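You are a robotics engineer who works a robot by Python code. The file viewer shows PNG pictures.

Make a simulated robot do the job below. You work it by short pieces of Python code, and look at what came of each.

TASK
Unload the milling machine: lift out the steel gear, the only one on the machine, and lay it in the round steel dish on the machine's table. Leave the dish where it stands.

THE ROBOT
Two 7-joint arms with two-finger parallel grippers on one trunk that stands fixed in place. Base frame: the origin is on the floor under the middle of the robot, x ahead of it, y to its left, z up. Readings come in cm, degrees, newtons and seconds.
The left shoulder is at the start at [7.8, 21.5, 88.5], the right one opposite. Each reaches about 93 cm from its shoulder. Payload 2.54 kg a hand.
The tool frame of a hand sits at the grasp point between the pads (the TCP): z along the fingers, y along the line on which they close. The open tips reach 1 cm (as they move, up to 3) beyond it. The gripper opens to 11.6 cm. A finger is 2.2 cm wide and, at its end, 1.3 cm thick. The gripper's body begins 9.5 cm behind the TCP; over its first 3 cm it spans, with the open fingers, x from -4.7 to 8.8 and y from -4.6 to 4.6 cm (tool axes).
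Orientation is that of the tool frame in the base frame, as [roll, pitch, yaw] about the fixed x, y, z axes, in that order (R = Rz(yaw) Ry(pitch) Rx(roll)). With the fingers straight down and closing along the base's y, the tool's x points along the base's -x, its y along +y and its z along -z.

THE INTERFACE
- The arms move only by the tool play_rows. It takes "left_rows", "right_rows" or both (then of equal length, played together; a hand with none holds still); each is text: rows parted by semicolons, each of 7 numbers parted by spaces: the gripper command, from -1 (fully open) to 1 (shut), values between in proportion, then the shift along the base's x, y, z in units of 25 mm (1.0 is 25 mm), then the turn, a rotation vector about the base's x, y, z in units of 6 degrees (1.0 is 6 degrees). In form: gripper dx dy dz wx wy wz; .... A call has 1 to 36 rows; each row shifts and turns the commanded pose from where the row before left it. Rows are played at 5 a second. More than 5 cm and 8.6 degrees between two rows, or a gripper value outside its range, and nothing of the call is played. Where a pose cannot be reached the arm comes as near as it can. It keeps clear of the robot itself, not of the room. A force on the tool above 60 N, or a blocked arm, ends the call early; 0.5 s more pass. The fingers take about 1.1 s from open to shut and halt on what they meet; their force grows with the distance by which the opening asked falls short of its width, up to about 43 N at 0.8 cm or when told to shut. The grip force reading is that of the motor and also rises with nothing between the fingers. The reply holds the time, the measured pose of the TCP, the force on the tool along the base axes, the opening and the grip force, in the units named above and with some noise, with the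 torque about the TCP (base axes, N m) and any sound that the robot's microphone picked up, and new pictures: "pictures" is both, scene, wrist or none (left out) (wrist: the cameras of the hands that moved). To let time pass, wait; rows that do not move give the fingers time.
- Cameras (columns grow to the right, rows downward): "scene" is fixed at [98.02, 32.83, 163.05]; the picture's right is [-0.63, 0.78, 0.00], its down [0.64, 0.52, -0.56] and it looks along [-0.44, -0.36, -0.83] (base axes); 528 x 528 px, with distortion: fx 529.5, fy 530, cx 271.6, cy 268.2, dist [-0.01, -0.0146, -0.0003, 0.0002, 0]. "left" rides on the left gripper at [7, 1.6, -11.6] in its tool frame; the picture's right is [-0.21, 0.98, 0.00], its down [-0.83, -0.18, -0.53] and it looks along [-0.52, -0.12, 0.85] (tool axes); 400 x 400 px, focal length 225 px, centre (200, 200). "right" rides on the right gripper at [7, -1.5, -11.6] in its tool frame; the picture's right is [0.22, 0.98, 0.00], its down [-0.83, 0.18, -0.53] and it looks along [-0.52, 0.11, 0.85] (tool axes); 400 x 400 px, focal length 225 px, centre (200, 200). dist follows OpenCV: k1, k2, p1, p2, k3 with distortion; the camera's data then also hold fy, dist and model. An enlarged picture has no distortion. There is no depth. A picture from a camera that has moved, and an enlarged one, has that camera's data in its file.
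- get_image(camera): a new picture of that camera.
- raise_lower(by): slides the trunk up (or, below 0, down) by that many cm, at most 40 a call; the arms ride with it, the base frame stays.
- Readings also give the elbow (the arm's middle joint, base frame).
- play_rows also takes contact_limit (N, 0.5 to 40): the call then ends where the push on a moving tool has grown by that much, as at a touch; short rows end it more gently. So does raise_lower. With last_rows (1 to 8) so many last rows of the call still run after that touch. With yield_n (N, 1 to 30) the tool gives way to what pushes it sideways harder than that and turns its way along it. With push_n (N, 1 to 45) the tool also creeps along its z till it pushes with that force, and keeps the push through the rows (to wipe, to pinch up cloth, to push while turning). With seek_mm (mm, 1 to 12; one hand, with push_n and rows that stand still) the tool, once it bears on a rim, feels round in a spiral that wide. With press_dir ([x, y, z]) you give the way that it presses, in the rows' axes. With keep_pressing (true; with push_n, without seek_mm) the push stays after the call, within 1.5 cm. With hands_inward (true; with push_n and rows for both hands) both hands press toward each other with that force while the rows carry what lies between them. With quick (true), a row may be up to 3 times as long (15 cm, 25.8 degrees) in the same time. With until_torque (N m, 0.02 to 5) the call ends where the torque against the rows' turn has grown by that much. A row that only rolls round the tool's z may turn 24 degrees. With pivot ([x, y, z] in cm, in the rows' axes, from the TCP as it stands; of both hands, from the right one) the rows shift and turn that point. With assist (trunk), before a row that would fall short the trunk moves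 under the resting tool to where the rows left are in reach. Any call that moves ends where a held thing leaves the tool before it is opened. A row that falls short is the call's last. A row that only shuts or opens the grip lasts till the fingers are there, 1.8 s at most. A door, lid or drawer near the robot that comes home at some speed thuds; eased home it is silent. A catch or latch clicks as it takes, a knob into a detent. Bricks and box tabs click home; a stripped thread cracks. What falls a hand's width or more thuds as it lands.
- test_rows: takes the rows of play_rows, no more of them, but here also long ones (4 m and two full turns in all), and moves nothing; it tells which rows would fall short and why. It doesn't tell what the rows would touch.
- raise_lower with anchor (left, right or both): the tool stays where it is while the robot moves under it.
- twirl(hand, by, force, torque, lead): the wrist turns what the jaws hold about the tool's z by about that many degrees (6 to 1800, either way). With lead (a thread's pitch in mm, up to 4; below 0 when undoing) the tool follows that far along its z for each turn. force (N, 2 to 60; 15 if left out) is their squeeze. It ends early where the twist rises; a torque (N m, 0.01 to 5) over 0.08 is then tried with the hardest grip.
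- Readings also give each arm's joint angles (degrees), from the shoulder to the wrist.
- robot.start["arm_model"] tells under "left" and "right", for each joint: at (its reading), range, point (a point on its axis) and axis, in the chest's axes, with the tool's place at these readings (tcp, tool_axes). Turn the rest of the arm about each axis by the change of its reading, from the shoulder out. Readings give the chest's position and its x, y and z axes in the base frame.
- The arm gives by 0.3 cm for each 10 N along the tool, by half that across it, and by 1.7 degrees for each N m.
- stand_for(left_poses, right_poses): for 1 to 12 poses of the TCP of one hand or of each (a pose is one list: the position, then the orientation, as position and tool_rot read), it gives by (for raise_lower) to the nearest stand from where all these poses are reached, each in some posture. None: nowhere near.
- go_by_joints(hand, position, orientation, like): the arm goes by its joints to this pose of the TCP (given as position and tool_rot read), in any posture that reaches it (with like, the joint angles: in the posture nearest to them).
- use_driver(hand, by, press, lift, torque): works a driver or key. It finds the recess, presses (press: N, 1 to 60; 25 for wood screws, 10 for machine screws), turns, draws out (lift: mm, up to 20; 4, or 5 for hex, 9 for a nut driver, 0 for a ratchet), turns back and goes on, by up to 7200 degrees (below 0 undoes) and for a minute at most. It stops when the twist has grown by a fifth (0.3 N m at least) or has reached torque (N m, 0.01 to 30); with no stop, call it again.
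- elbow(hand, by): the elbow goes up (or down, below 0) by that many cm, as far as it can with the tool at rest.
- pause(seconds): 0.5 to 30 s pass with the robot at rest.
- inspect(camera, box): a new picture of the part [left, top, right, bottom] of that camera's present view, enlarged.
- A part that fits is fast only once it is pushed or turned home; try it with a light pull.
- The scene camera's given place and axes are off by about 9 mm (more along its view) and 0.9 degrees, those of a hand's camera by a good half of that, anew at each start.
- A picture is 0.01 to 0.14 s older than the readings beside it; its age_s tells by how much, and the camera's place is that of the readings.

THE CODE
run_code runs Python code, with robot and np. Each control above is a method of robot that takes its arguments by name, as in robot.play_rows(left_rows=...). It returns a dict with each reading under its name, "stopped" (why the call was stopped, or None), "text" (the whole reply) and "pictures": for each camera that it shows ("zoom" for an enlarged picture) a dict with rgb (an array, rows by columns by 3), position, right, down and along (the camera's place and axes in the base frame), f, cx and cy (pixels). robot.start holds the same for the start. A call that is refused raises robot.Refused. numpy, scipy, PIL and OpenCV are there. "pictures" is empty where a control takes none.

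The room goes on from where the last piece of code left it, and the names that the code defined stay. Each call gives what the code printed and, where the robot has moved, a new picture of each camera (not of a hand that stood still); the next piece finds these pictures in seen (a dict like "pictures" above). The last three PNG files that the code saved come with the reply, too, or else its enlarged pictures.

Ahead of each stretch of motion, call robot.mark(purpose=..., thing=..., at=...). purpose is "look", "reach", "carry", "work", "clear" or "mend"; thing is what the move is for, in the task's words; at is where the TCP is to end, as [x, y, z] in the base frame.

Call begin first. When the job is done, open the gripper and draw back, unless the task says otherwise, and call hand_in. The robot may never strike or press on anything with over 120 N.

Request:
begin()

```text
The code runs in /workdir/runs/start0.
time: 0.0
left_position: [43.49, 20.87, 111.31]
left_tool_rot: [179.9, 0.0, 180.0]
left_ft_force: [0.1, 0.8, 0.6]
left_torque: [0.0, 0.02, 0.02]
left_grip_width: 11.64
left_finger_force: 0.0
left_joint angles: [164.6, 27.1, -131.1, 71.1, -32.7, 115.2, -147.4]
left_elbow: [17.6, 36.14, 118.68]
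right_position: [31.11, -11.97, 108.79]
right_tool_rot: [179.9, 0.1, 179.8]
right_ft_force: [-0.7, 0.2, 0.0]
right_torque: [0.01, -0.02, -0.01]
right_grip_width: 11.61
right_finger_force: 0.1
right_joint angles: [158.1, 34.1, -98.5, 92.5, -29.4, 115.2, -111.3]
right_elbow: [19.06, -39.54, 116.36]
trunk travel left (down, up): [-12.1, 16.8]
chest position: [4.68, 0.11, 88.48]
chest axes: [[1.0, -0.0004, 0.0], [0.0004, 1.0, 0.0], [0.0, 0.0, 1.0]]
at 0 s; pictures: scene, right, left
```

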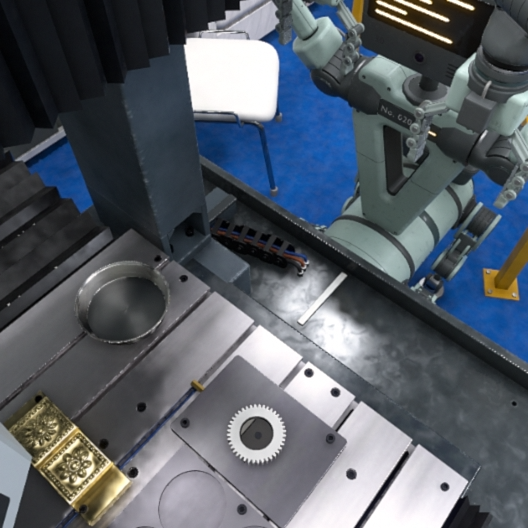

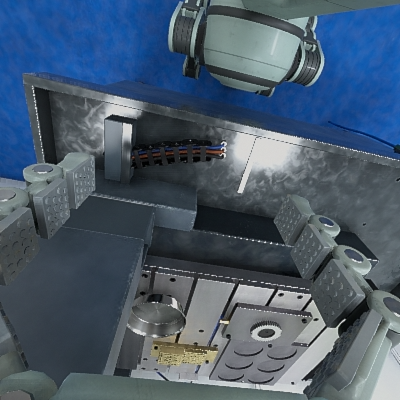

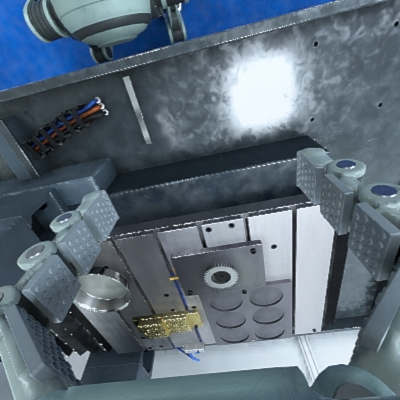

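```python
import json
from PIL import Image
for k,v in robot.start.items():
    if k not in('pictures','text'): print(k, v)
for k,p in robot.start['pictures'].items():
    print(k,{a:b for a,b in p.items() if a!='rgb'})
z1=robot.inspect(camera='scene',box=[200,380,310,490])
z2=robot.inspect(camera='scene',box=[60,240,190,370])
print(z1['text']);print(z2['text'])
```

```text
stopped None
time 0.0
left_position [43.49, 20.87, 111.31]
left_tool_rot [179.9, 0.0, 180.0]
left_ft_force [0.1, 0.8, 0.6]
left_torque [0.0, 0.02, 0.02]
left_grip_width 11.64
left_finger_force 0.0
left_joint angles [164.6, 27.1, -131.1, 71.1, -32.7, 115.2, -147.4]
left_elbow [17.6, 36.14, 118.68]
right_position [31.11, -11.97, 108.79]
right_tool_rot [179.9, 0.1, 179.8]
right_ft_force [-0.7, 0.2, 0.0]
right_torque [0.01, -0.02, -0.01]
right_grip_width 11.61
right_finger_force 0.1
right_joint angles [158.1, 34.1, -98.5, 92.5, -29.4, 115.2, -111.3]
right_elbow [19.06, -39.54, 116.36]
trunk travel left (down, up) [-12.1, 16.8]
chest position [4.68, 0.11, 88.48]
chest axes [[1.0, -0.0004, 0.0], [0.0004, 1.0, 0.0], [0.0, 0.0, 1.0]]
arm_model {'left': {'at': [164.61, 27.08, -131.13, 71.08, -32.65, 115.16, -147.41], 'range': [[-66.0, 170.0], [-23.0, 147.0], [-147.0, 147.0], [2.0, 144.0], [-164.0, 164.0], [-115.0, 115.0], [-172.0, 172.0]], 'point': [[3.0, 15.06, 0.0], [3.0, 21.5, 0.0], [5.48, 26.28, 9.01], [12.72, 36.09, 30.36], [21.0, 32.09, 36.51], [38.63, 20.83, 46.36], [38.63, 20.83, 40.86]], 'axis': [[0.0, -1.0, 0.0], [-0.9641, 0.0, 0.2654], [-0.2363, -0.4552, -0.8585], [0.6467, 0.5857, -0.4886], [-0.7626, 0.4869, -0.4259], [0.5383, 0.8428, -0.0005], [-0.0004, 0.0009, 1.0]], 'slides': [False, False, False, False, False, False, False], 'tcp': [38.64, 20.81, 22.86], 'tool_axes': [[-1.0, -0.0003, -0.0004],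 [-0.0003, 1.0, -0.0009], [0.0004, -0.0009, -1.0]]}, 'right': {'at': [158.15, 34.15, -98.45, 92.51, -29.45, 115.16, -111.3], 'range': [[-66.0, 170.0], [-23.0, 147.0], [-147.0, 147.0], [2.0, 144.0], [-164.0, 164.0], [-115.0, 115.0], [-172.0, 172.0]], 'point': [[3.0, -15.06, 0.0], [3.0, -21.5, 0.0], [6.23, -27.39, 8.07], [14.47, -39.51, 27.8], [18.7, -31.39, 34.02], [26.31, -11.92, 43.88], [26.31, -11.91, 38.38]], 'axis': [[0.0, -1.0, 0.0], [0.9281, 0.0, -0.3723], [0.3081, -0.5613, 0.7681], [-0.8873, 0.1217, 0.4448], [0.3293, 0.8424, 0.4265], [-0.9314, 0.364, 0.0001], [0.0004, 0.0014, -1.0]], 'slides': [False, False, False, False, False, False, False], 'tcp': [26.32, -11.88, 20.38], 'tool_axes': [[-1.0, 0.0009, -0.0004], [0.0009, 1.0, 0.0014], [0.0004, 0.0014, -1.0]]}}
scene {'position': array([ 98.02,  32.83, 163.05]), 'right': array([-0.6319,  0.775 ,  0.    ]), 'down': array([ 0.6408,  0.5225, -0.5625]), 'along': array([-0.4359, -0.3555, -0.8268]), 'f': 529.5, 'cx': 271.6, 'cy': 268.2, 'fy': 530.0, 'dist': array([-0.01  , -0.0146, -0.0003,  0.0002,  0.    ]), 'model': 'radial', 'age_s': 0.087}
right {'position': array([ 24.08, -13.5 , 120.21]), 'right': array([-0.2141,  0.9768,  0.0017]), 'down': array([0.826 , 0.1801, 0.5343]), 'along': array([ 0.5215,  0.1158, -0.8453]), 'f': 224.6, 'cx': 200.0, 'cy': 200.0, 'age_s': 0.052}
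left {'position': array([ 36.48,  22.22, 123.01]), 'right': array([ 2.157e-01,  9.765e-01, -2.000e-04]), 'down': array([ 0.8263, -0.1825,  0.5327]), 'along': array([ 0.5202, -0.115 , -0.8463]), 'f': 224.6, 'cx': 200.0, 'cy': 200.0, 'age_s': 0.039}
4.78 times; it has an f, cx and cy of its own
4.04 times; it has an f, cx and cy of its own
at 0 s; pictures: 002_zoom.png, 003_zoom.png
```

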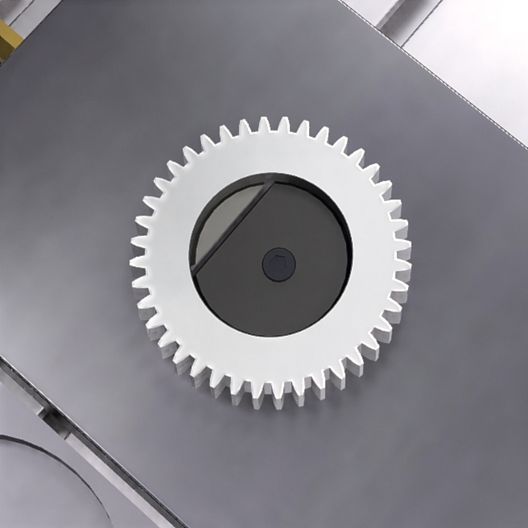

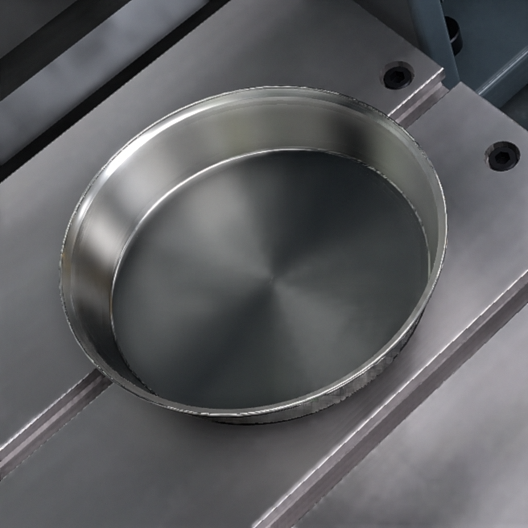

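```python
z3=robot.inspect(camera='left',box=[185,240,255,310])
z4=robot.inspect(camera='right',box=[232,297,302,367])
z5=robot.inspect(camera='right',box=[115,275,195,355])
for z in (z1,z2,z3,z4,z5):
    p=z['pictures']['zoom'];print({a:b for a,b in p.items() if a!='rgb'},p['rgb'].shape)
```

```text
{'position': array([ 98.02,  32.83, 163.05]), 'right': array([-0.6319,  0.775 ,  0.    ]), 'down': array([ 0.6408,  0.5225, -0.5625]), 'along': array([-0.4359, -0.3555, -0.8268]), 'f': 2530.7, 'cx': 343.5, 'cy': -534.1, 'age_s': 0.087} (528, 528, 3)
{'position': array([ 98.02,  32.83, 163.05]), 'right': array([-0.6319,  0.775 ,  0.    ]), 'down': array([ 0.6408,  0.5225, -0.5625]), 'along': array([-0.4359, -0.3555, -0.8268]), 'f': 2140.7, 'cx': 857.8, 'cy': 114.7, 'age_s': 0.087} (528, 528, 3)
{'position': array([ 36.48,  22.22, 123.01]), 'right': array([ 2.157e-01,  9.765e-01, -2.000e-04]), 'down': array([ 0.8263, -0.1825,  0.5327]), 'along': array([ 0.5202, -0.115 , -0.8463]), 'f': 1283.5, 'cx': 85.7, 'cy': -228.6, 'age_s': 0.039} (400, 400, 3)
{'position': array([ 24.08, -13.5 , 120.21]), 'right': array([-0.2141,  0.9768,  0.0017]), 'down': array([0.826 , 0.1801, 0.5343]), 'along': array([ 0.5215,  0.1158, -0.8453]), 'f': 1283.5, 'cx': -182.9, 'cy': -554.3, 'age_s': 0.052} (400, 400, 3)
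{'position': array([ 24.08, -13.5 , 120.21]), 'right': array([-0.2141,  0.9768,  0.0017]), 'down': array([0.826 , 0.1801, 0.5343]), 'along': array([ 0.5215,  0.1158, -0.8453]), 'f': 1123.0, 'cx': 425.0, 'cy': -375.0, 'age_s': 0.052} (400, 400, 3)
at 0 s; pictures: 004_zoom.png, 005_zoom.png, 006_zoom.png
```

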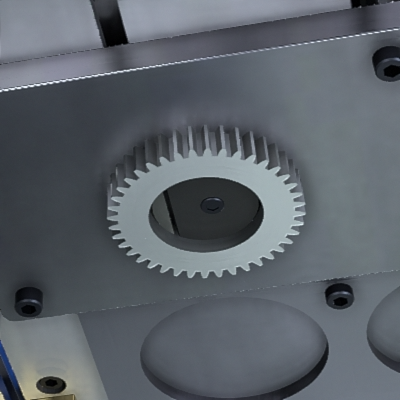

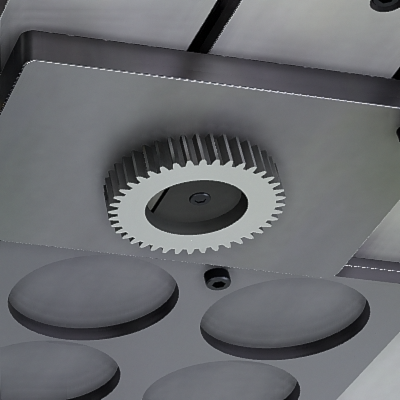

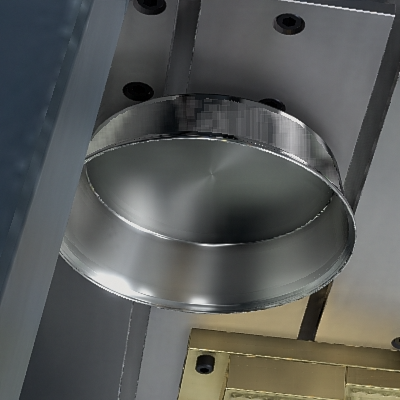

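```python
import cv2
def ray(p,u,v):
    if 'dist' in p and p.get('dist') is not None:
        K=np.array([[p['f'],0,p['cx']],[0,p.get('fy',p['f']),p['cy']],[0,0,1]])
        x,y=cv2.undistortPoints(np.array([[[u,v]]],float),K,np.array(p['dist']))[0,0]
    else:
        x,y=(u-p['cx'])/p['f'],(v-p['cy'])/p['f']
    d=np.array(p['along'])+x*np.array(p['right'])+y*np.array(p['down'])
    return np.array(p['position'],float),d/np.linalg.norm(d)
def tri(*obs):
    A=np.zeros((3,3));b=np.zeros(3);R=[]
    for p,u,v in obs:
        o,d=ray(p,u,v);M=np.eye(3)-np.outer(d,d);A+=M;b+=M@o;R.append((o,M))
    X=np.linalg.solve(A,b)
    return X.round(2),[round(float(np.linalg.norm(M@(X-o))),2) for o,M in R]
def onz(p,u,v,z):
    o,d=ray(p,u,v);return o+d*(z-o[2])/d[2]
def proj(p,X):
    d=np.array(X)-p['position'];z=d@p['along']
    return np.array([p['cx']+p['f']*(d@p['right'])/z,p['cy']+p['f']*(d@p['down'])/z])
Z1,Z2,Z3,Z4,Z5=[z['pictures']['zoom'] for z in (z1,z2,z3,z4,z5)]
S=robot.start['pictures']['scene'];L0=robot.start['pictures']['left'];R0=robot.start['pictures']['right']
g,_=tri((Z1,270.5,257),(Z3,206,215),(Z4,196.5,207));print('gear top',g,_)
print('boss screw',tri((Z1,279,265),(Z3,212,205),(Z4,200,198)))
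for uv in [(129,262),(412,244),(264,117),(279,397)]: print(onz(Z1,*uv,g[2]), np.linalg.norm(onz(Z1,*uv,g[2])-onz(Z1,270.5,257,g[2])))
print('dish floor',tri((Z2,273,281),(Z5,211,174)))
print('plate screws',tri((S,330,438),(Z3,389,67)),tri((S,185,423),(Z3,28,303)))
z6=robot.inspect(camera='left',box=[65,255,145,335])
z7=robot.inspect(camera='scene',box=[150,330,370,528])
z8=robot.inspect(camera='scene',box=[0,0,264,330])
```

```text
gear top [81.45 17.26 87.76] [0.59, 0.69, 0.52]
boss screw (array([81.39, 17.54, 87.35]), [0.6, 0.7, 0.51])
[84.46143704 13.56611269 87.76      ] 4.194030415486606
[78.74235527 19.73584985 87.76      ] 4.22200172261087
[78.55397519 13.81090254 87.76      ] 4.284392089940711
[84.61679193 19.50087244 87.76      ] 4.030474840076305
dish floor (array([ 79.31, -12.78,  87.01]), [0.35, 0.35])
plate screws (array([75.12, 25.5 , 86.38]), [0.46, 0.46]) (array([86.83,  7.86, 86.23]), [0.54, 0.54])
at 0 s; pictures: 007_zoom.png, 008_zoom.png, 009_zoom.png
```

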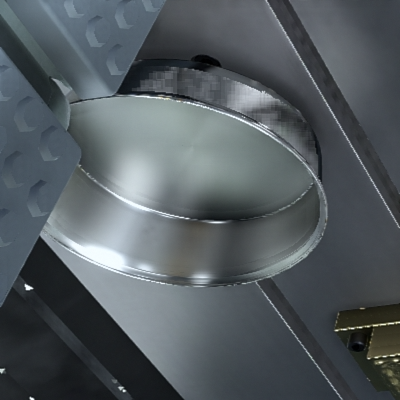

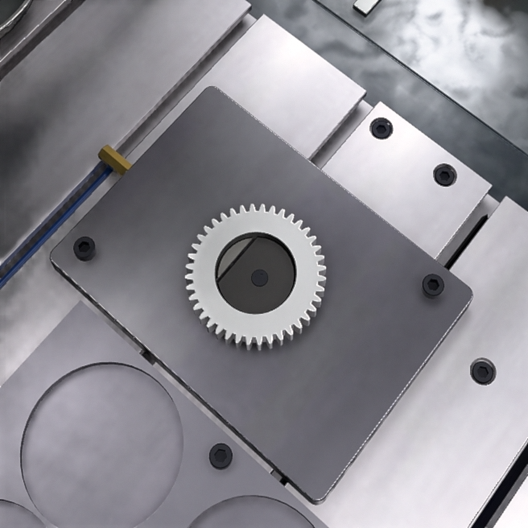

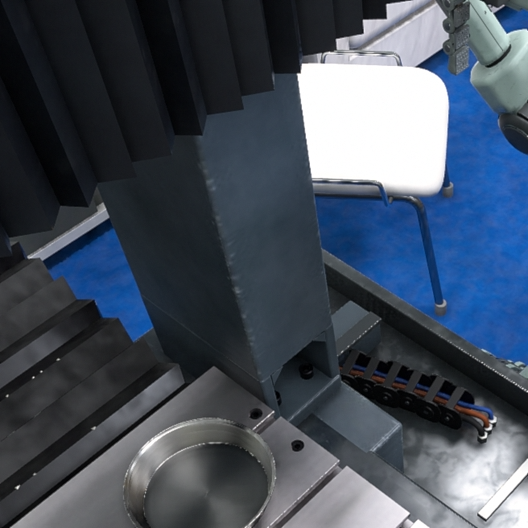

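```python
for n,p in (('S',S),('L',L0),('R',R0)):
    im=p['rgb'].astype(float)/255
    im=(im**0.6*255).astype(np.uint8)
    Image.fromarray(im).resize((1056,1056) if n=='S' else (1000,1000),Image.LANCZOS).save(f'big_{n}.png')
```

```text
at 0 s; pictures: big_S.png, big_L.png, big_R.png
```

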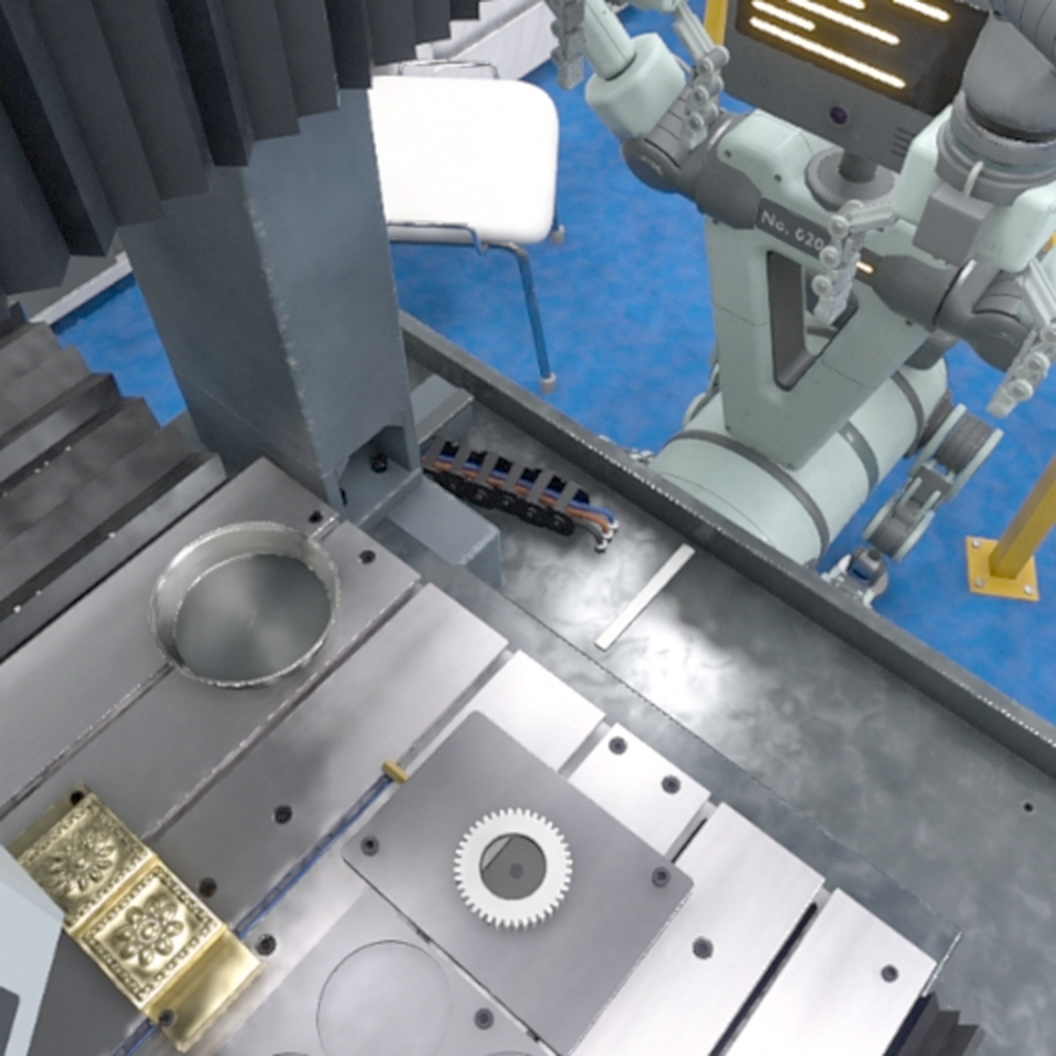

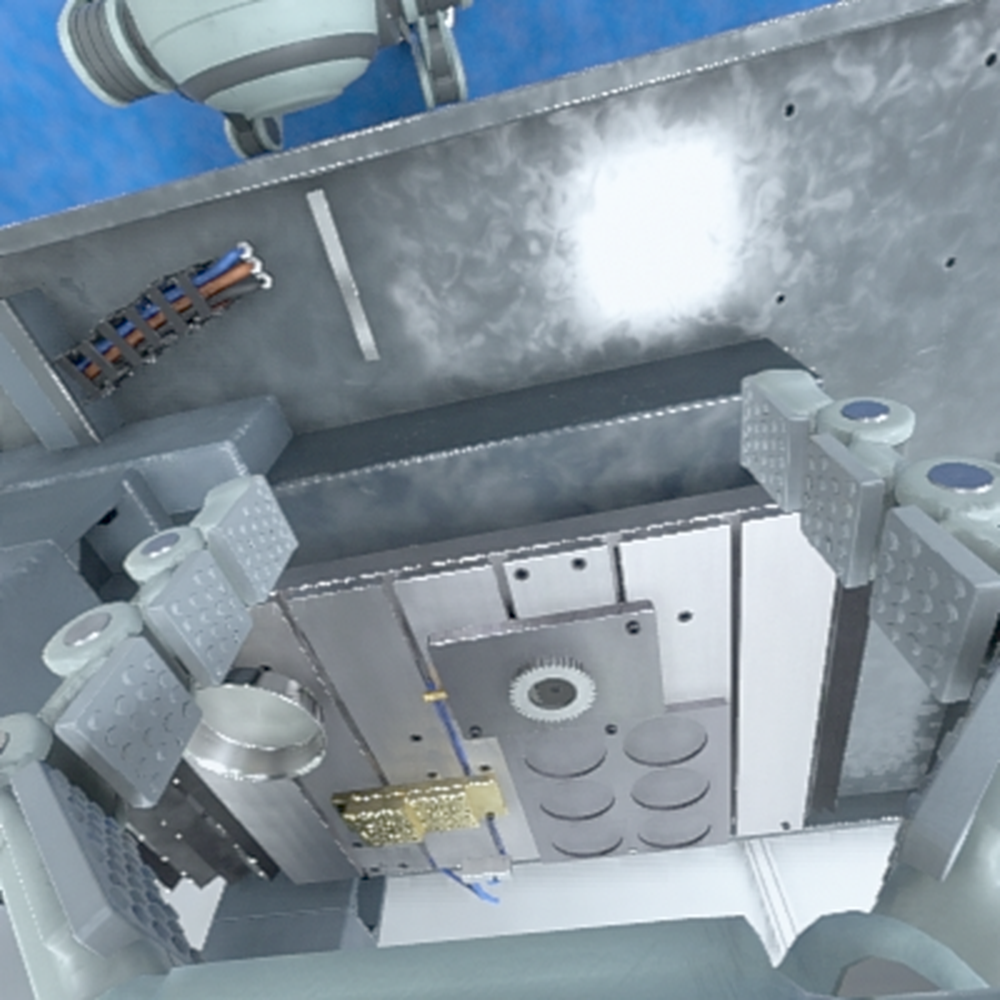

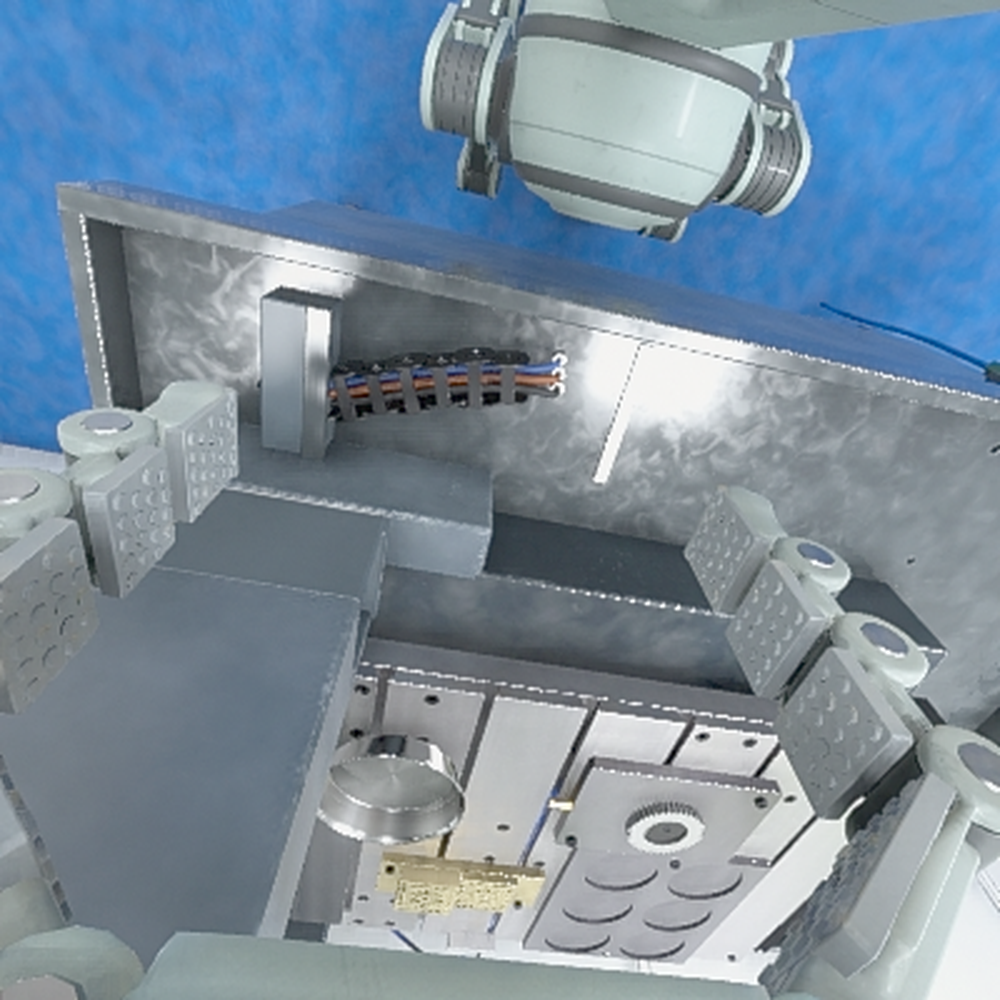

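```python
from scipy.optimize import least_squares
from scipy.spatial.transform import Rotation as Rot
def sS(u,v): return ('S',S,(u+.5)/2-.5,(v+.5)/2-.5)
def sL(u,v): return ('L',L0,(u+.5)/2.5-.5,(v+.5)/2.5-.5)
def sR(u,v): return ('R',R0,(u+.5)/2.5-.5,(v+.5)/2.5-.5)
Z6=z6['pictures']['zoom'];Z7=z7['pictures']['zoom'];Z8=z8['pictures']['zoom']
pts={'t1':[('S',Z7,381,128),sL(521,574),sR(702,736)],
't2':[('S',Z7,444.5,174.5),sL(579,563),sR(750,743)],
't3':[('S',Z7,483,371),sL(684,616),sR(790,799)],
't4':[('S',Z2,397,75),('R',Z5,149,2)],
't5':[('S',Z2,502,156),('R',Z5,288,23)],
't6':[sS(283,814),sL(416,738),sR(503,827)],
'p3':[('S',Z7,220,455),('L',Z3,340,299),('R',Z4,218,281)],
'p1':[('S',Z7,433,284),('L',Z3,391,68),sR(761,802)],
'p2':[('S',Z7,84,246),('L',Z3,28,306),sR(571,840)],
'b1':[sS(76,796),('L',Z6,357,345),('R',Z5,205,367)],
'b2':[sS(166,1017),sL(491,816),sR(518,905)],
'gear':[('S',Z1,270.5,257),('L',Z3,206,215),('R',Z4,196.5,207)],
'boss':[('S',Z1,279,265),('L',Z3,212,205),('R',Z4,200,198)],
'dishfloor':[('S',Z2,273,281),('R',Z5,211,174),('L',Z6,197,146)],
'strip1':[sS(602,646),sL(371,359),sR(601,481)],
}
def adj(p,q):
    R=Rot.from_rotvec(np.radians(q[3:6])).as_matrix();p=dict(p)
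    p['position']=p['position']+q[:3]
    for k in('right','down','along'):p[k]=R@p[k]
    return p
names=list(pts);ci={'S':0,'L':1,'R':2}
X0=np.array([tri(*[o[1:] for o in pts[n]])[0] for n in names])
def res(x):
    q=x[:18].reshape(3,6);X=x[18:].reshape(-1,3);r=[]
    for i,n in enumerate(names):
        for c,p,u,v in pts[n]:
            o,d=ray(adj(p,q[ci[c]]),u,v);e=X[i]-o;e/=np.linalg.norm(e)
            r+=list((e-d)/(0.001 if c=='S' else 0.002))
    r+=list(q[0,:3]/0.7)+list(q[0,3:]/0.6)
    for j in(1,2): r+=list(q[j,:3]/0.35)+list(q[j,3:]/0.35)
    zt=X[:6,2];r+=list((zt-zt.mean())/0.1)
    return np.array(r)
sol=least_squares(res,np.r_[np.zeros(18),X0.ravel()])
Q=sol.x[:18].reshape(3,6);print(Q.round(2),sol.cost)
for n,X,x0 in zip(names,sol.x[18:].reshape(-1,3),X0):print(n,X.round(2),x0)
Sa,La,Ra=adj(S,Q[0]),adj(L0,Q[1]),adj(R0,Q[2])
def T(*o): return tri(*[(adj(p,Q[ci[c]]),u,v) for c,p,u,v in o])
print('col foot front corner',T(sS(419,470),sR(388,518),sL(128,470)))
print('col knee',T(sS(404,428),sR(360,598)))
def ony(o,y):
    oo,d=ray(adj(o[1],Q[ci[o[0]]]),o[2],o[3]);return (oo+d*(y-oo[1])/d[1]).round(1)
for uv in [(370,87),(337,88),(300,133),(248,163),(210,168),(163,218),(110,255),(60,285),(478,18),(0,850),(65,915),(35,1056)]:
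    print(uv,[ony(sS(*uv),y) for y in(-20,-15,-10,0,10)])
```

```text
[[ 0.12  0.31 -0.62  0.37  0.44  0.56]
 [ 0.14 -0.04  0.12 -0.02 -0.55 -0.09]
 [-0.16 -0.04  0.03 -0.    0.24 -0.08]] 9.318646927187341
t1 [68.43 16.98 85.03] [68.33 16.79 84.96]
t2 [68.34 22.09 85.05] [68.25 21.92 84.99]
t3 [76.68 30.82 85.07] [76.65 30.65 84.94]
t4 [ 68.52 -16.98  85.05] [ 68.45 -17.13  85.73]
t5 [ 68.58 -10.4   85.06] [ 68.54 -10.6   85.71]
t6 [88.97  1.03 85.05] [88.87  0.77 85.06]
p3 [90.12 22.28 86.73] [90.1  22.07 86.58]
p1 [75.12 25.81 87.17] [75.07 25.63 86.98]
p2 [86.73  8.35 87.09] [86.66  8.11 87.  ]
b1 [ 98.11 -10.83  86.91] [ 97.97 -11.06  86.97]
b2 [103.58   6.13  86.69] [103.57   5.86  86.63]
gear [81.54 17.48 87.83] [81.45 17.26 87.76]
boss [81.47 17.75 87.43] [81.39 17.54 87.35]
dishfloor [ 79.4  -12.5   86.33] [ 79.25 -12.69  86.43]
strip1 [52.84  4.61 64.67] [52.75  4.45 64.75]
col foot front corner (array([ 54.59, -17.87,  77.05]), [0.56, 0.43, 0.14])
col knee (array([ 56.37, -17.9 ,  85.79]), [0.15, 0.15])
(370, 87) [array([ 52.9, -20. , 118.3]), array([ 57.2, -15. , 122.4]), array([ 61.4, -10. , 126.6]), array([ 69.9,   0. , 134.9]), array([ 78.4,  10. , 143.2])]
(337, 88) [array([ 55.8, -20. , 119.7]), array([ 59.8, -15. , 123.7]), array([ 63.8, -10. , 127.7]), array([ 71.8,   0. , 135.8]), array([ 79.7,  10. , 143.8])]
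(300, 133) [array([ 59.7, -20. , 118.1]), array([ 63.3, -15. , 122.3]), array([ 66.9, -10. , 126.5]), array([ 74.1,   0. , 134.8]), array([ 81.4,  10. , 143.1])]
(248, 163) [array([ 64.3, -20. , 118.3]), array([ 67.5, -15. , 122.5]), array([ 70.6, -10. , 126.6]), array([ 77. ,   0. , 134.9]), array([ 83.4,  10. , 143.2])]
(210, 168) [array([ 67.1, -20. , 119.5]), array([ 70. , -15. , 123.6]), array([ 73. , -10. , 127.6]), array([ 78.8,   0. , 135.7]), array([ 84.6,  10. , 143.8])]
(163, 218) [array([ 71.4, -20. , 118.2]), array([ 73.9, -15. , 122.4]), array([ 76.4, -10. , 126.5]), array([ 81.5,   0. , 134.9]), array([ 86.5,  10. , 143.2])]
(110, 255) [array([ 75.6, -20. , 118. ]), array([ 77.7, -15. , 122.2]), array([ 79.8, -10. , 126.3]), array([ 84.1,   0. , 134.7]), array([ 88.3,  10. , 143.1])]
(60, 285) [array([ 79.3, -20. , 118.1]), array([ 81. , -15. , 122.3]), array([ 82.8, -10. , 126.4]), array([ 86.4,   0. , 134.8]), array([ 89.9,  10. , 143.1])]
(478, 18) [array([ 41.4, -20. , 118.4]), array([ 46.7, -15. , 122.6]), array([ 52.1, -10. , 126.7]), array([ 62.7,   0. , 135. ]), array([ 73.4,  10. , 143.3])]
(0, 850) [array([105.2, -20. ,  73. ]), array([104.6, -15. ,  81.4]), array([103.9, -10. ,  89.8]), array([102.6,   0. , 106.6]), array([101.2,  10. , 123.5])]
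(65, 915) [array([106.3, -20. ,  55.4]), array([105.5, -15. ,  65.5]), array([104.7, -10. ,  75.6]), array([103.2,   0. ,  95.7]), array([101.7,  10. , 115.8])]
(35, 1056) [array([119.1, -20. ,  35.4]), array([117.1, -15. ,  47.3]), array([115.2, -10. ,  59.3]), array([111.2,   0. ,  83.2]), array([107.3,  10. , 107.1])]
at 0 s; pictures: none, as the robot has not moved
```

```python
A=lambda c,p: adj(p,Q[ci[c]])
def fitcircle(obs,x0):
    def r(x):
        out=[]
        for p,uvs in obs:
            for u,v in uvs:
                P=onz(p,u,v,x[2]);out.append(np.hypot(P[0]-x[0],P[1]-x[1])-x[3])
        return np.array(out)
    s=least_squares(r,x0);return s.x.round(2),np.abs(s.fun).max().round(2)
rim=[(A('S',Z2),[(60,275),(280,86),(448,220),(230,416),(100,370),(110,160),(400,125),(410,330),(180,110),(330,390)]),
     (A('R',Z5),[(355,230),(200,134),(215,312),(100,152),(300,160),(100,288),(320,283)]),
     (A('L',Z6),[(327,215),(110,96),(215,286),(250,126),(100,265),(300,262)])]
print('rim',fitcircle(rim,[79,-12,89,7]))
fl=[(A('S',Z2),[(112,300),(295,149),(430,255),(150,210),(220,165),(390,185),(130,368)]),
    (A('R',Z5),[(210,244),(100,197),(150,231),(300,226),(333,197)]),
    (A('L',Z6),[(220,221),(100,187),(160,213),(290,203)])]
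print('floor',fitcircle(fl,[79,-12,86,6]))
print('plate corners',T(('S',Z7,212,86),('R',Z4,27,61),sL(429,642)),T(('S',Z7,473,290),sL(655,608),sR(780,790)),T(('S',Z7,320,503),('R',Z4,332,277)),T(('S',Z7,49,255),('L',Z3,5,319)))
for n,p in (('Z3',Z3),('Z1',Z1)):
    Image.fromarray(p['rgb']).resize((1200,1200),Image.LANCZOS).save(f'big_{n}.png')
z9=robot.inspect(camera='scene',box=[388,60,528,220])
Image.fromarray(z9['pictures']['zoom']['rgb']).save('hand.png')
```

```text
rim (array([ 79.38, -12.64,  89.28,   7.6 ]), np.float64(0.23))
floor (array([ 79.39, -12.58,  86.4 ,   6.36]), np.float64(0.18))
plate corners (array([73.76,  7.04, 86.4 ]), [0.02, 0.26, 0.26]) (array([73.7 , 27.8 , 86.31]), [0.11, 0.21, 0.2]) (array([88.47, 27.99, 86.75]), [0.04, 0.04]) (array([88.37,  6.91, 86.57]), [0.05, 0.05])
at 0 s; pictures: big_Z3.png, big_Z1.png, hand.png
```

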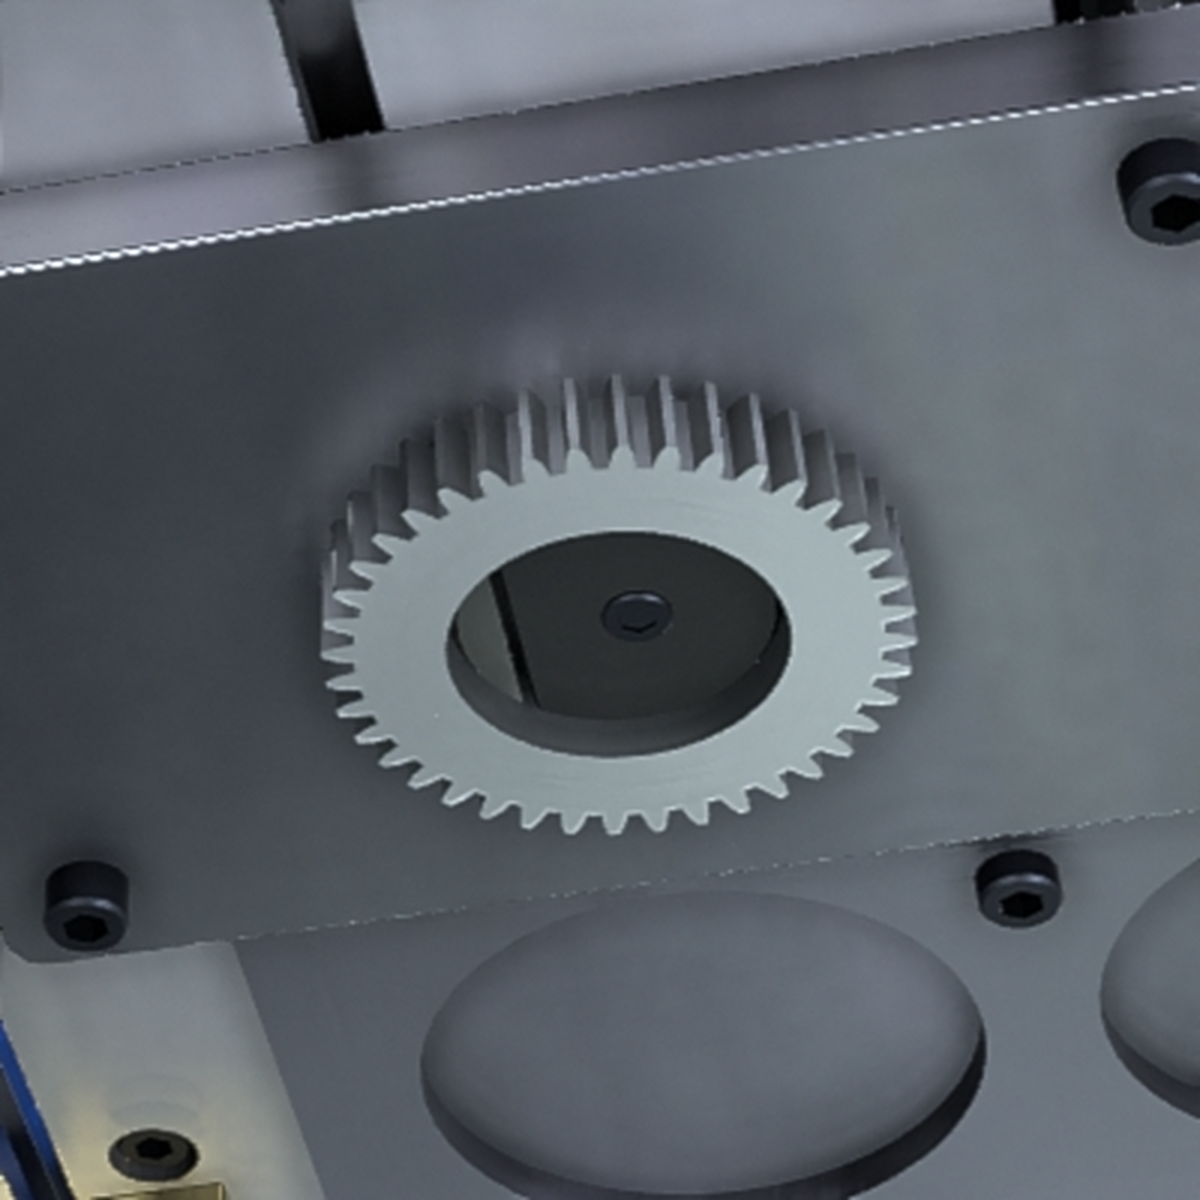

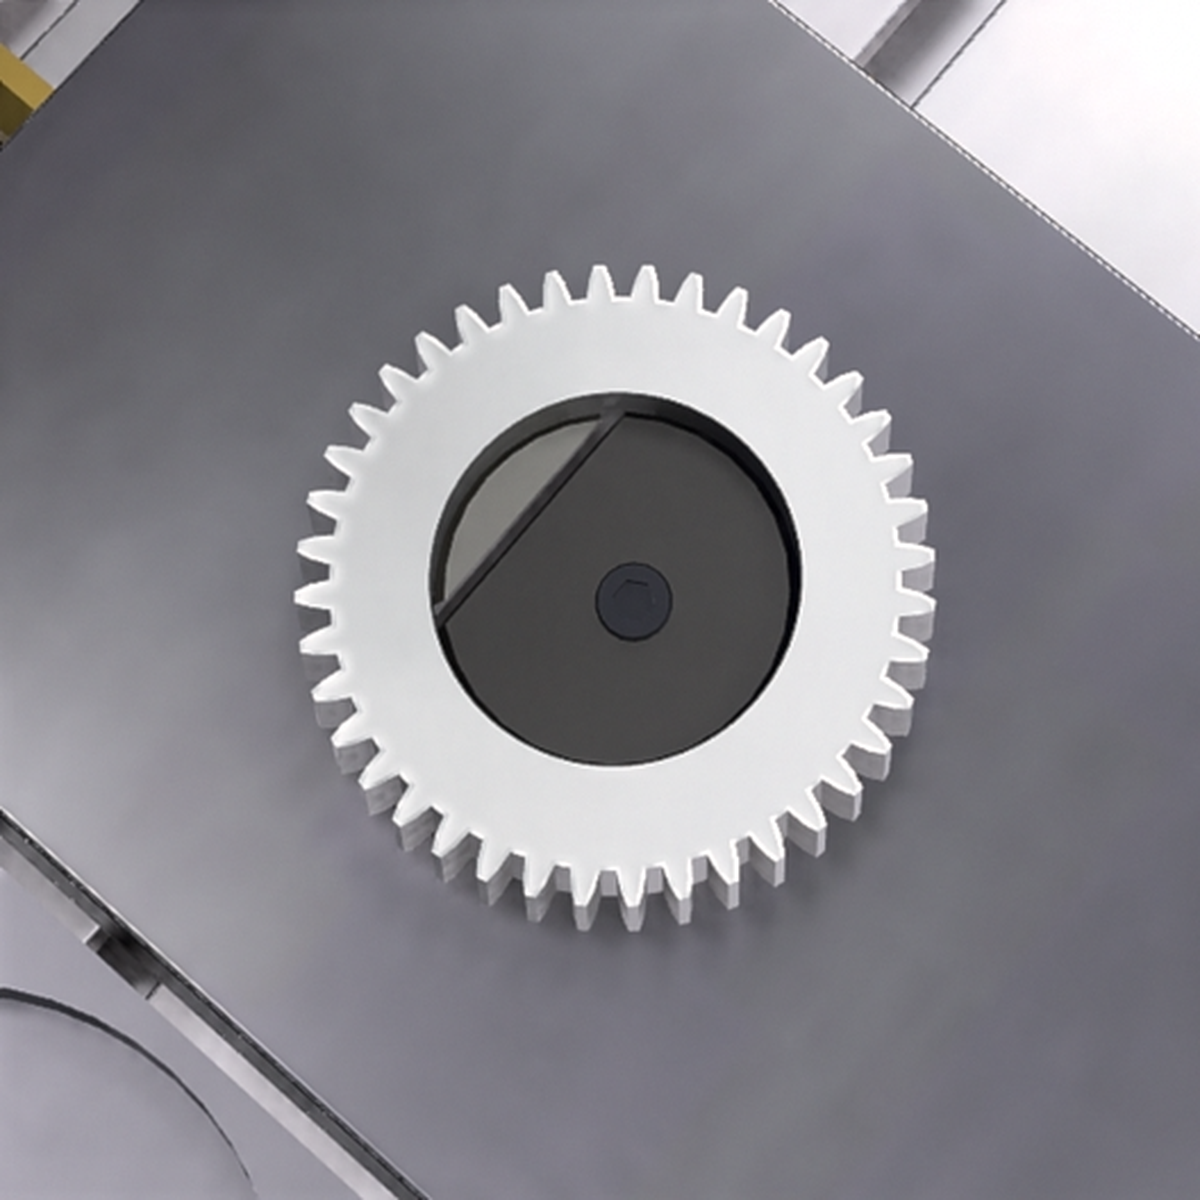

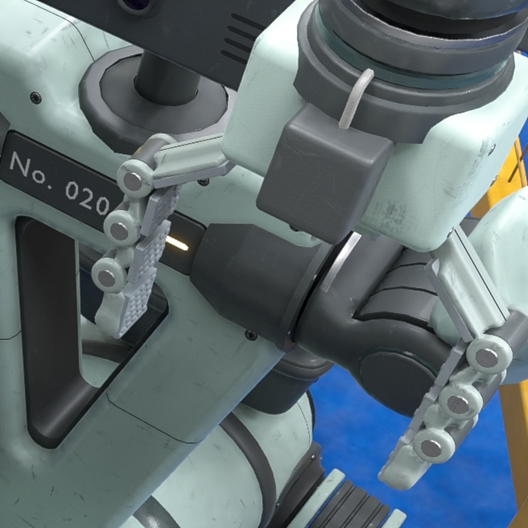

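```python
def Rtool(th,psi): return Rot.from_euler('z',psi,degrees=True)*Rot.from_euler('y',-th,degrees=True)*Rot.from_matrix(np.diag([-1.,1,-1]))
def rpy(R): return R.as_euler('xyz',degrees=True)
def Rof(r): return Rot.from_euler('xyz',r,degrees=True)
P0=np.array(robot.start['left_position']);Rr0=Rof(robot.start['left_tool_rot'])
def row(g,dp,dR): 
    w=np.degrees(dR.as_rotvec())/6;d=np.array(dp)/2.5
    return f"{g:.3f} {d[0]:.4f} {d[1]:.4f} {d[2]:.4f} {w[0]:.4f} {w[1]:.4f} {w[2]:.4f}"
def padpt(p,u,v,y,P,R):
    o,d=ray(p,u,v);o=R.inv().apply(o-P);d=R.inv().apply(d);return (o+d*(y-o[1])/d[1]).round(2)
for uv in [(742,380),(742,462),(785,510),(787,420),(808,437),(808,520),(843,585),(860,490)]: print(padpt(A('L',L0),*sL(*uv)[2:],5.82,P0,Rr0))
for uv in [(262,477),(297,545),(252,603),(212,525),(196,552),(250,612),(205,685),(148,610)]: print(padpt(A('L',L0),*sL(*uv)[2:],-5.82,P0,Rr0))
t=onz(A('L',Z3),623/3,448/3,87.83);o,d=ray(A('L',Z3),617/3,375/3);print('gear bottom',o+d*(t[0]-o[0])/d[0])
for th in (30,34,38,42):
    W=[(P0,Rr0),(np.array([78,17.6,95]),Rtool(th,-3)),(np.array([80.8,17.5,89]),Rtool(th,-3)),(np.array([80.8,17.5,95]),Rtool(th,-3)),(np.array([78.8,-12.3,95]),Rtool(th,-25)),(np.array([78.8,-12.3,89]),Rtool(th,-25))]
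    rows=';'.join(row(-1,b[0]-a[0],b[1]*a[1].inv()) for a,b in zip(W,W[1:]))
    print(th,robot.test_rows(left_rows=rows)['text'])
za=robot.inspect(camera='left',box=[285,135,375,225]);zb=robot.inspect(camera='left',box=[40,175,130,265])
```

```text
[1.02 5.82 0.78]
[-1.19  5.82  0.73]
[-0.96  5.82 -1.82]
[ 1.12  5.82 -1.67]
[ 1.19  5.82 -2.55]
[-0.52  5.82 -2.82]
[-0.95  5.82 -4.24]
[ 1.14  5.82 -4.33]
[ 1.41 -5.82 -0.06]
[-0.68 -5.82 -0.08]
[-0.25 -5.82 -2.72]
[ 1.73 -5.82 -2.51]
[ 1.65 -5.82 -3.3 ]
[-0.32 -5.82 -2.93]
[-0.18 -5.82 -4.97]
[ 1.73 -5.82 -4.96]
gear bottom [77.54536552 18.18856474 86.56350534]
30 left hand would fall short: row 4, 5 (row 4: joint 7 at its end (1 is at the shoulder); short by 10.0 cm and 8.0 degrees; the last pose is in reach with the trunk moved by 5.0 cm; with assist the robot looks for a place from which the rows are in reach)
34 left hand would fall short: row 4, 5 (row 4: joint 7 at its end (1 is at the shoulder); short by 3.7 cm and 3.0 degrees; another posture of the arm reaches the last pose; with assist the robot looks for a place from which the rows are in reach)
38 every row is in reach
42 every row is in reach
at 0 s; pictures: scene, 015_zoom.png, 016_zoom.png
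```

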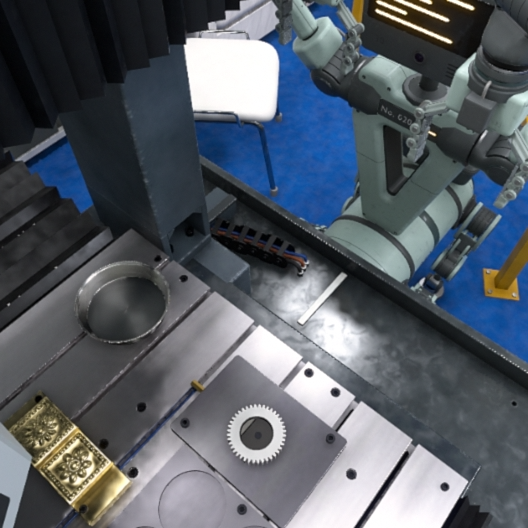

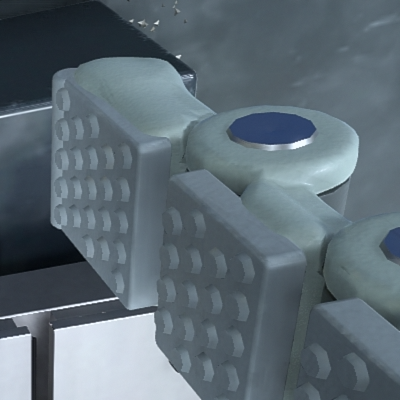

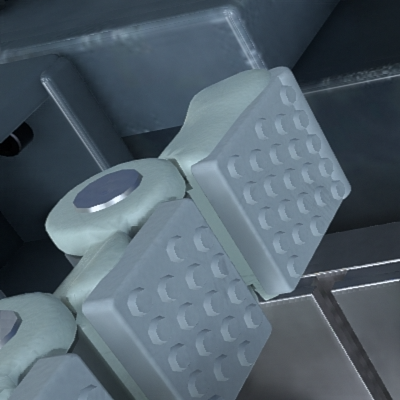

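```python
from scipy import ndimage as ni
def gearfit(p,mask,z):
    cs,_=cv2.findContours(mask.astype(np.uint8),cv2.RETR_CCOMP,cv2.CHAIN_APPROX_NONE)
    cs=sorted(cs,key=cv2.contourArea,reverse=True)
    return cs
m=Z1['rgb'].min(2)>190
lab,_=ni.label(m);m=lab==lab[260,165]
cs=gearfit(Z1,m,87.83)
Pw=np.array([onz(A('S',Z1),u,v,87.83) for u,v in cs[0][:,0]])
c=Pw.mean(0);r=np.hypot(*(Pw-c)[:,:2].T);a=np.arctan2(Pw[:,1]-c[1],Pw[:,0]-c[0])
print(c,np.percentile(r,[5,50,95,99]))
N=max(range(30,50),key=lambda n:abs(((r-r.mean())*np.exp(1j*n*a)).sum()))
ph=np.degrees(np.angle(((r-r.mean())*np.exp(1j*N*a)).sum()))/N;print(N,ph)
for th in (36,38,40):
  for psi in (-12,-20,-28,-35):
    W=[(P0,Rr0),(np.array([78,17.6,95]),Rtool(th,-3)),(np.array([80.8,17.5,89]),Rtool(th,-3)),(np.array([80.8,17.5,95]),Rtool(th,-3)),(np.array([79.3,-12.6,95]),Rtool(th,psi)),(np.array([79.3,-12.6,89]),Rtool(th,psi))]
    rows=';'.join(row(-1,b[0]-a_[0],b[1]*a_[1].inv()) for a_,b in zip(W,W[1:]))
    print(th,psi,robot.test_rows(left_rows=rows)['text'])
```

```text
[81.52542335 17.48528958 87.83      ] [3.62858601 3.89888985 4.18329528 4.22912026]
40 -1.306886876607887
36 -12 left hand would fall short: row 4, 5 (row 4: the arm is stretched; short by 3.9 cm and 1.0 degrees; another posture of the arm reaches the last pose; with assist the robot looks for a place from which the rows are in reach)
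36 -20 left hand would fall short: row 4 (row 4: joint 7 at its end (1 is at the shoulder); short by 3.2 cm and 2.0 degrees; another posture of the arm reaches the last pose; with assist the robot looks for a place from which the rows are in reach)
36 -28 left hand would fall short: row 4, 5 (row 4: joint 7 at its end (1 is at the shoulder); short by 3.8 cm and 3.0 degrees; another posture of the arm reaches the last pose; with assist the robot looks for a place from which the rows are in reach)
36 -35 left hand would fall short: row 4, 5 (row 4: joint 7 at its end (1 is at the shoulder); short by 7.1 cm and 8.0 degrees; another posture of the arm reaches the last pose; with assist the robot looks for a place from which the rows are in reach)
38 -12 left hand would fall short: row 4 (row 4: the arm is stretched; short by 1.9 cm and 1.0 degrees; another posture of the arm reaches the last pose; with assist the robot looks for a place from which the rows are in reach)
38 -20 left hand would fall short: row 4 (row 4: the arm is stretched; short by 1.0 cm and 1.0 degrees; another posture of the arm reaches the last pose; with assist the robot looks for a place from which the rows are in reach)
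38 -28 left hand would fall short: row 4 (row 4: joint 7 at its end (1 is at the shoulder); short by 1.6 cm and 1.0 degrees; another posture of the arm reaches the last pose; with assist the robot looks for a place from which the rows are in reach)
38 -35 left hand would fall short: row 4, 5 (row 4: joint 7 at its end (1 is at the shoulder); short by 5.4 cm and 6.0 degrees; another posture of the arm reaches the last pose; with assist the robot looks for a place from which the rows are in reach)
40 -12 every row is in reach
40 -20 every row is in reach
40 -28 every row is in reach
40 -35 left hand would fall short: row 4, 5 (row 4: joint 7 at its end (1 is at the shoulder); short by 3.8 cm and 4.0 degrees; another posture of the arm reaches the last pose; with assist the robot looks for a place from which the rows are in reach)
at 0 s; pictures: scene
```

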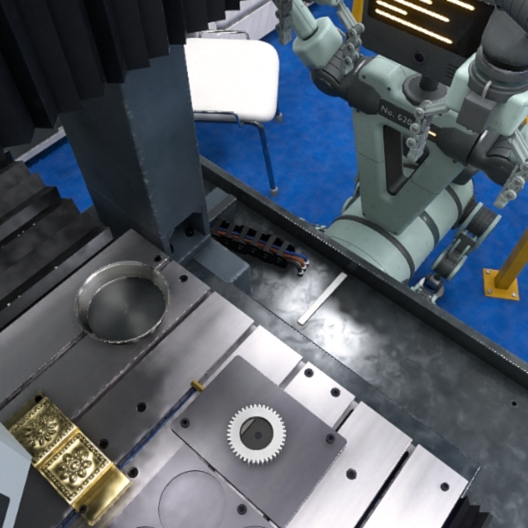

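```python
st=robot.start
def cur(): return np.array(st['left_position']),Rof(st['left_tool_rot'])
def show(r):
    print({k:r[k] for k in r if k in('stopped','time','chest position') or k.startswith('left')})
def line(Pa,Ra_,Pb,Rb,g,n,g0=None):
    t=np.linspace(0,1,n+1);s=t*t*(3-2*t);w=(Rb*Ra_.inv()).as_rotvec()
    return ';'.join(row(g,(Pb-Pa)*(s[i+1]-s[i]),Rot.from_rotvec(w*(s[i+1]-s[i]))) for i in range(n))
Rg=Rtool(40,-5.8);Ppre=np.array([79.0,17.7,94.0]);gpre=-0.70
rows=line(P0,Rr0,Ppre,Rg,gpre,17)
t=robot.test_rows(left_rows=rows)['text'];print(t)
if 'every row' in t:
    robot.mark(purpose='reach',thing='steel gear',at=[81.1,17.5,88.8])
    st=robot.play_rows(left_rows=rows,pictures='both');print(st['text'])
```

```text
every row is in reach
time: 3.8
left_position: [78.97, 17.67, 94.09]
left_tool_rot: [-179.7, 39.8, 174.3]
left_ft_force: [0.5, 0.3, 0.5]
left_torque: [0.02, 0.02, 0.01]
left_grip_width: 9.89
left_finger_force: 0.1
left_joint angles: [128.8, 24.7, -122.5, 62.9, -70.5, 58.6, -152.0]
left_elbow: [33.93, 34.28, 107.99]
right_position: [31.12, -11.96, 108.8]
right_tool_rot: [179.9, 0.1, 179.8]
right_ft_force: [0.0, -0.1, 0.2]
right_torque: [-0.02, -0.02, -0.02]
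right_grip_width: 11.61
right_finger_force: 0.1
right_joint angles: [158.1, 34.2, -98.4, 92.5, -29.5, 115.2, -111.3]
right_elbow: [19.45, -39.55, 116.45]
left joints allow a turn about the tool's z of: [20.0, -330.0]
trunk travel left (down, up): [-12.1, 16.8]
chest position: [4.68, 0.11, 88.48]
chest axes: [[1.0, 0.0, 0.0], [0.0, 1.0, -0.0001], [0.0, 0.0001, 1.0]]
at 4 s; pictures: scene, left
```

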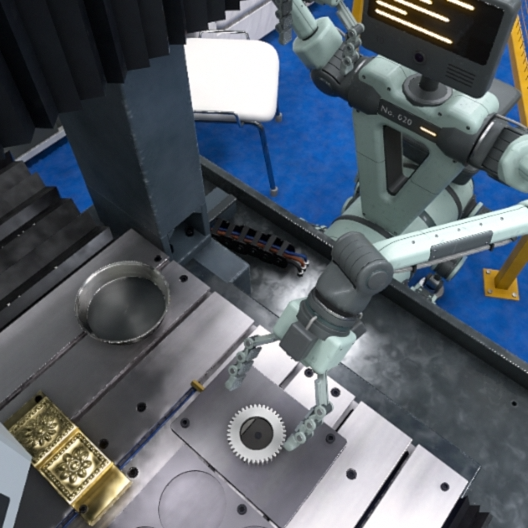

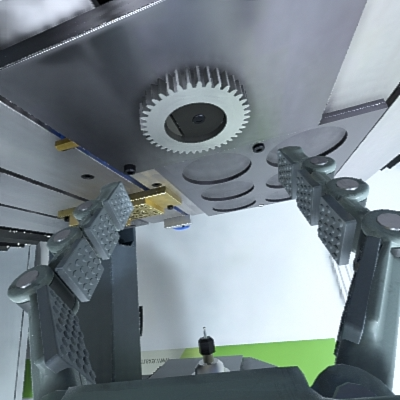

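```python
P1,R1=cur();L1=seen['left'];S1=seen['scene']
def zoom(cam,box,name=None,sz=1000):
    p=robot.inspect(camera=cam,box=box)['pictures']['zoom']
    if name: Image.fromarray(((p['rgb']/255.)**0.75*255).astype(np.uint8)).resize((sz,sz),Image.LANCZOS).save(name+'.png')
    return p
G1=zoom('left',[115,40,275,200],'G1',1200)
F1=zoom('left',[255,130,355,230]);F2=zoom('left',[50,165,150,265])
Image.fromarray(np.hstack([((p['rgb']/255.)**0.7*255).astype(np.uint8) for p in (F2,F1)])).resize((1600,800),Image.LANCZOS).save('F.png')
H1=zoom('scene',[210,325,350,465],'H1',1056)
```

```text
at 4 s; pictures: G1.png, F.png, H1.png
```

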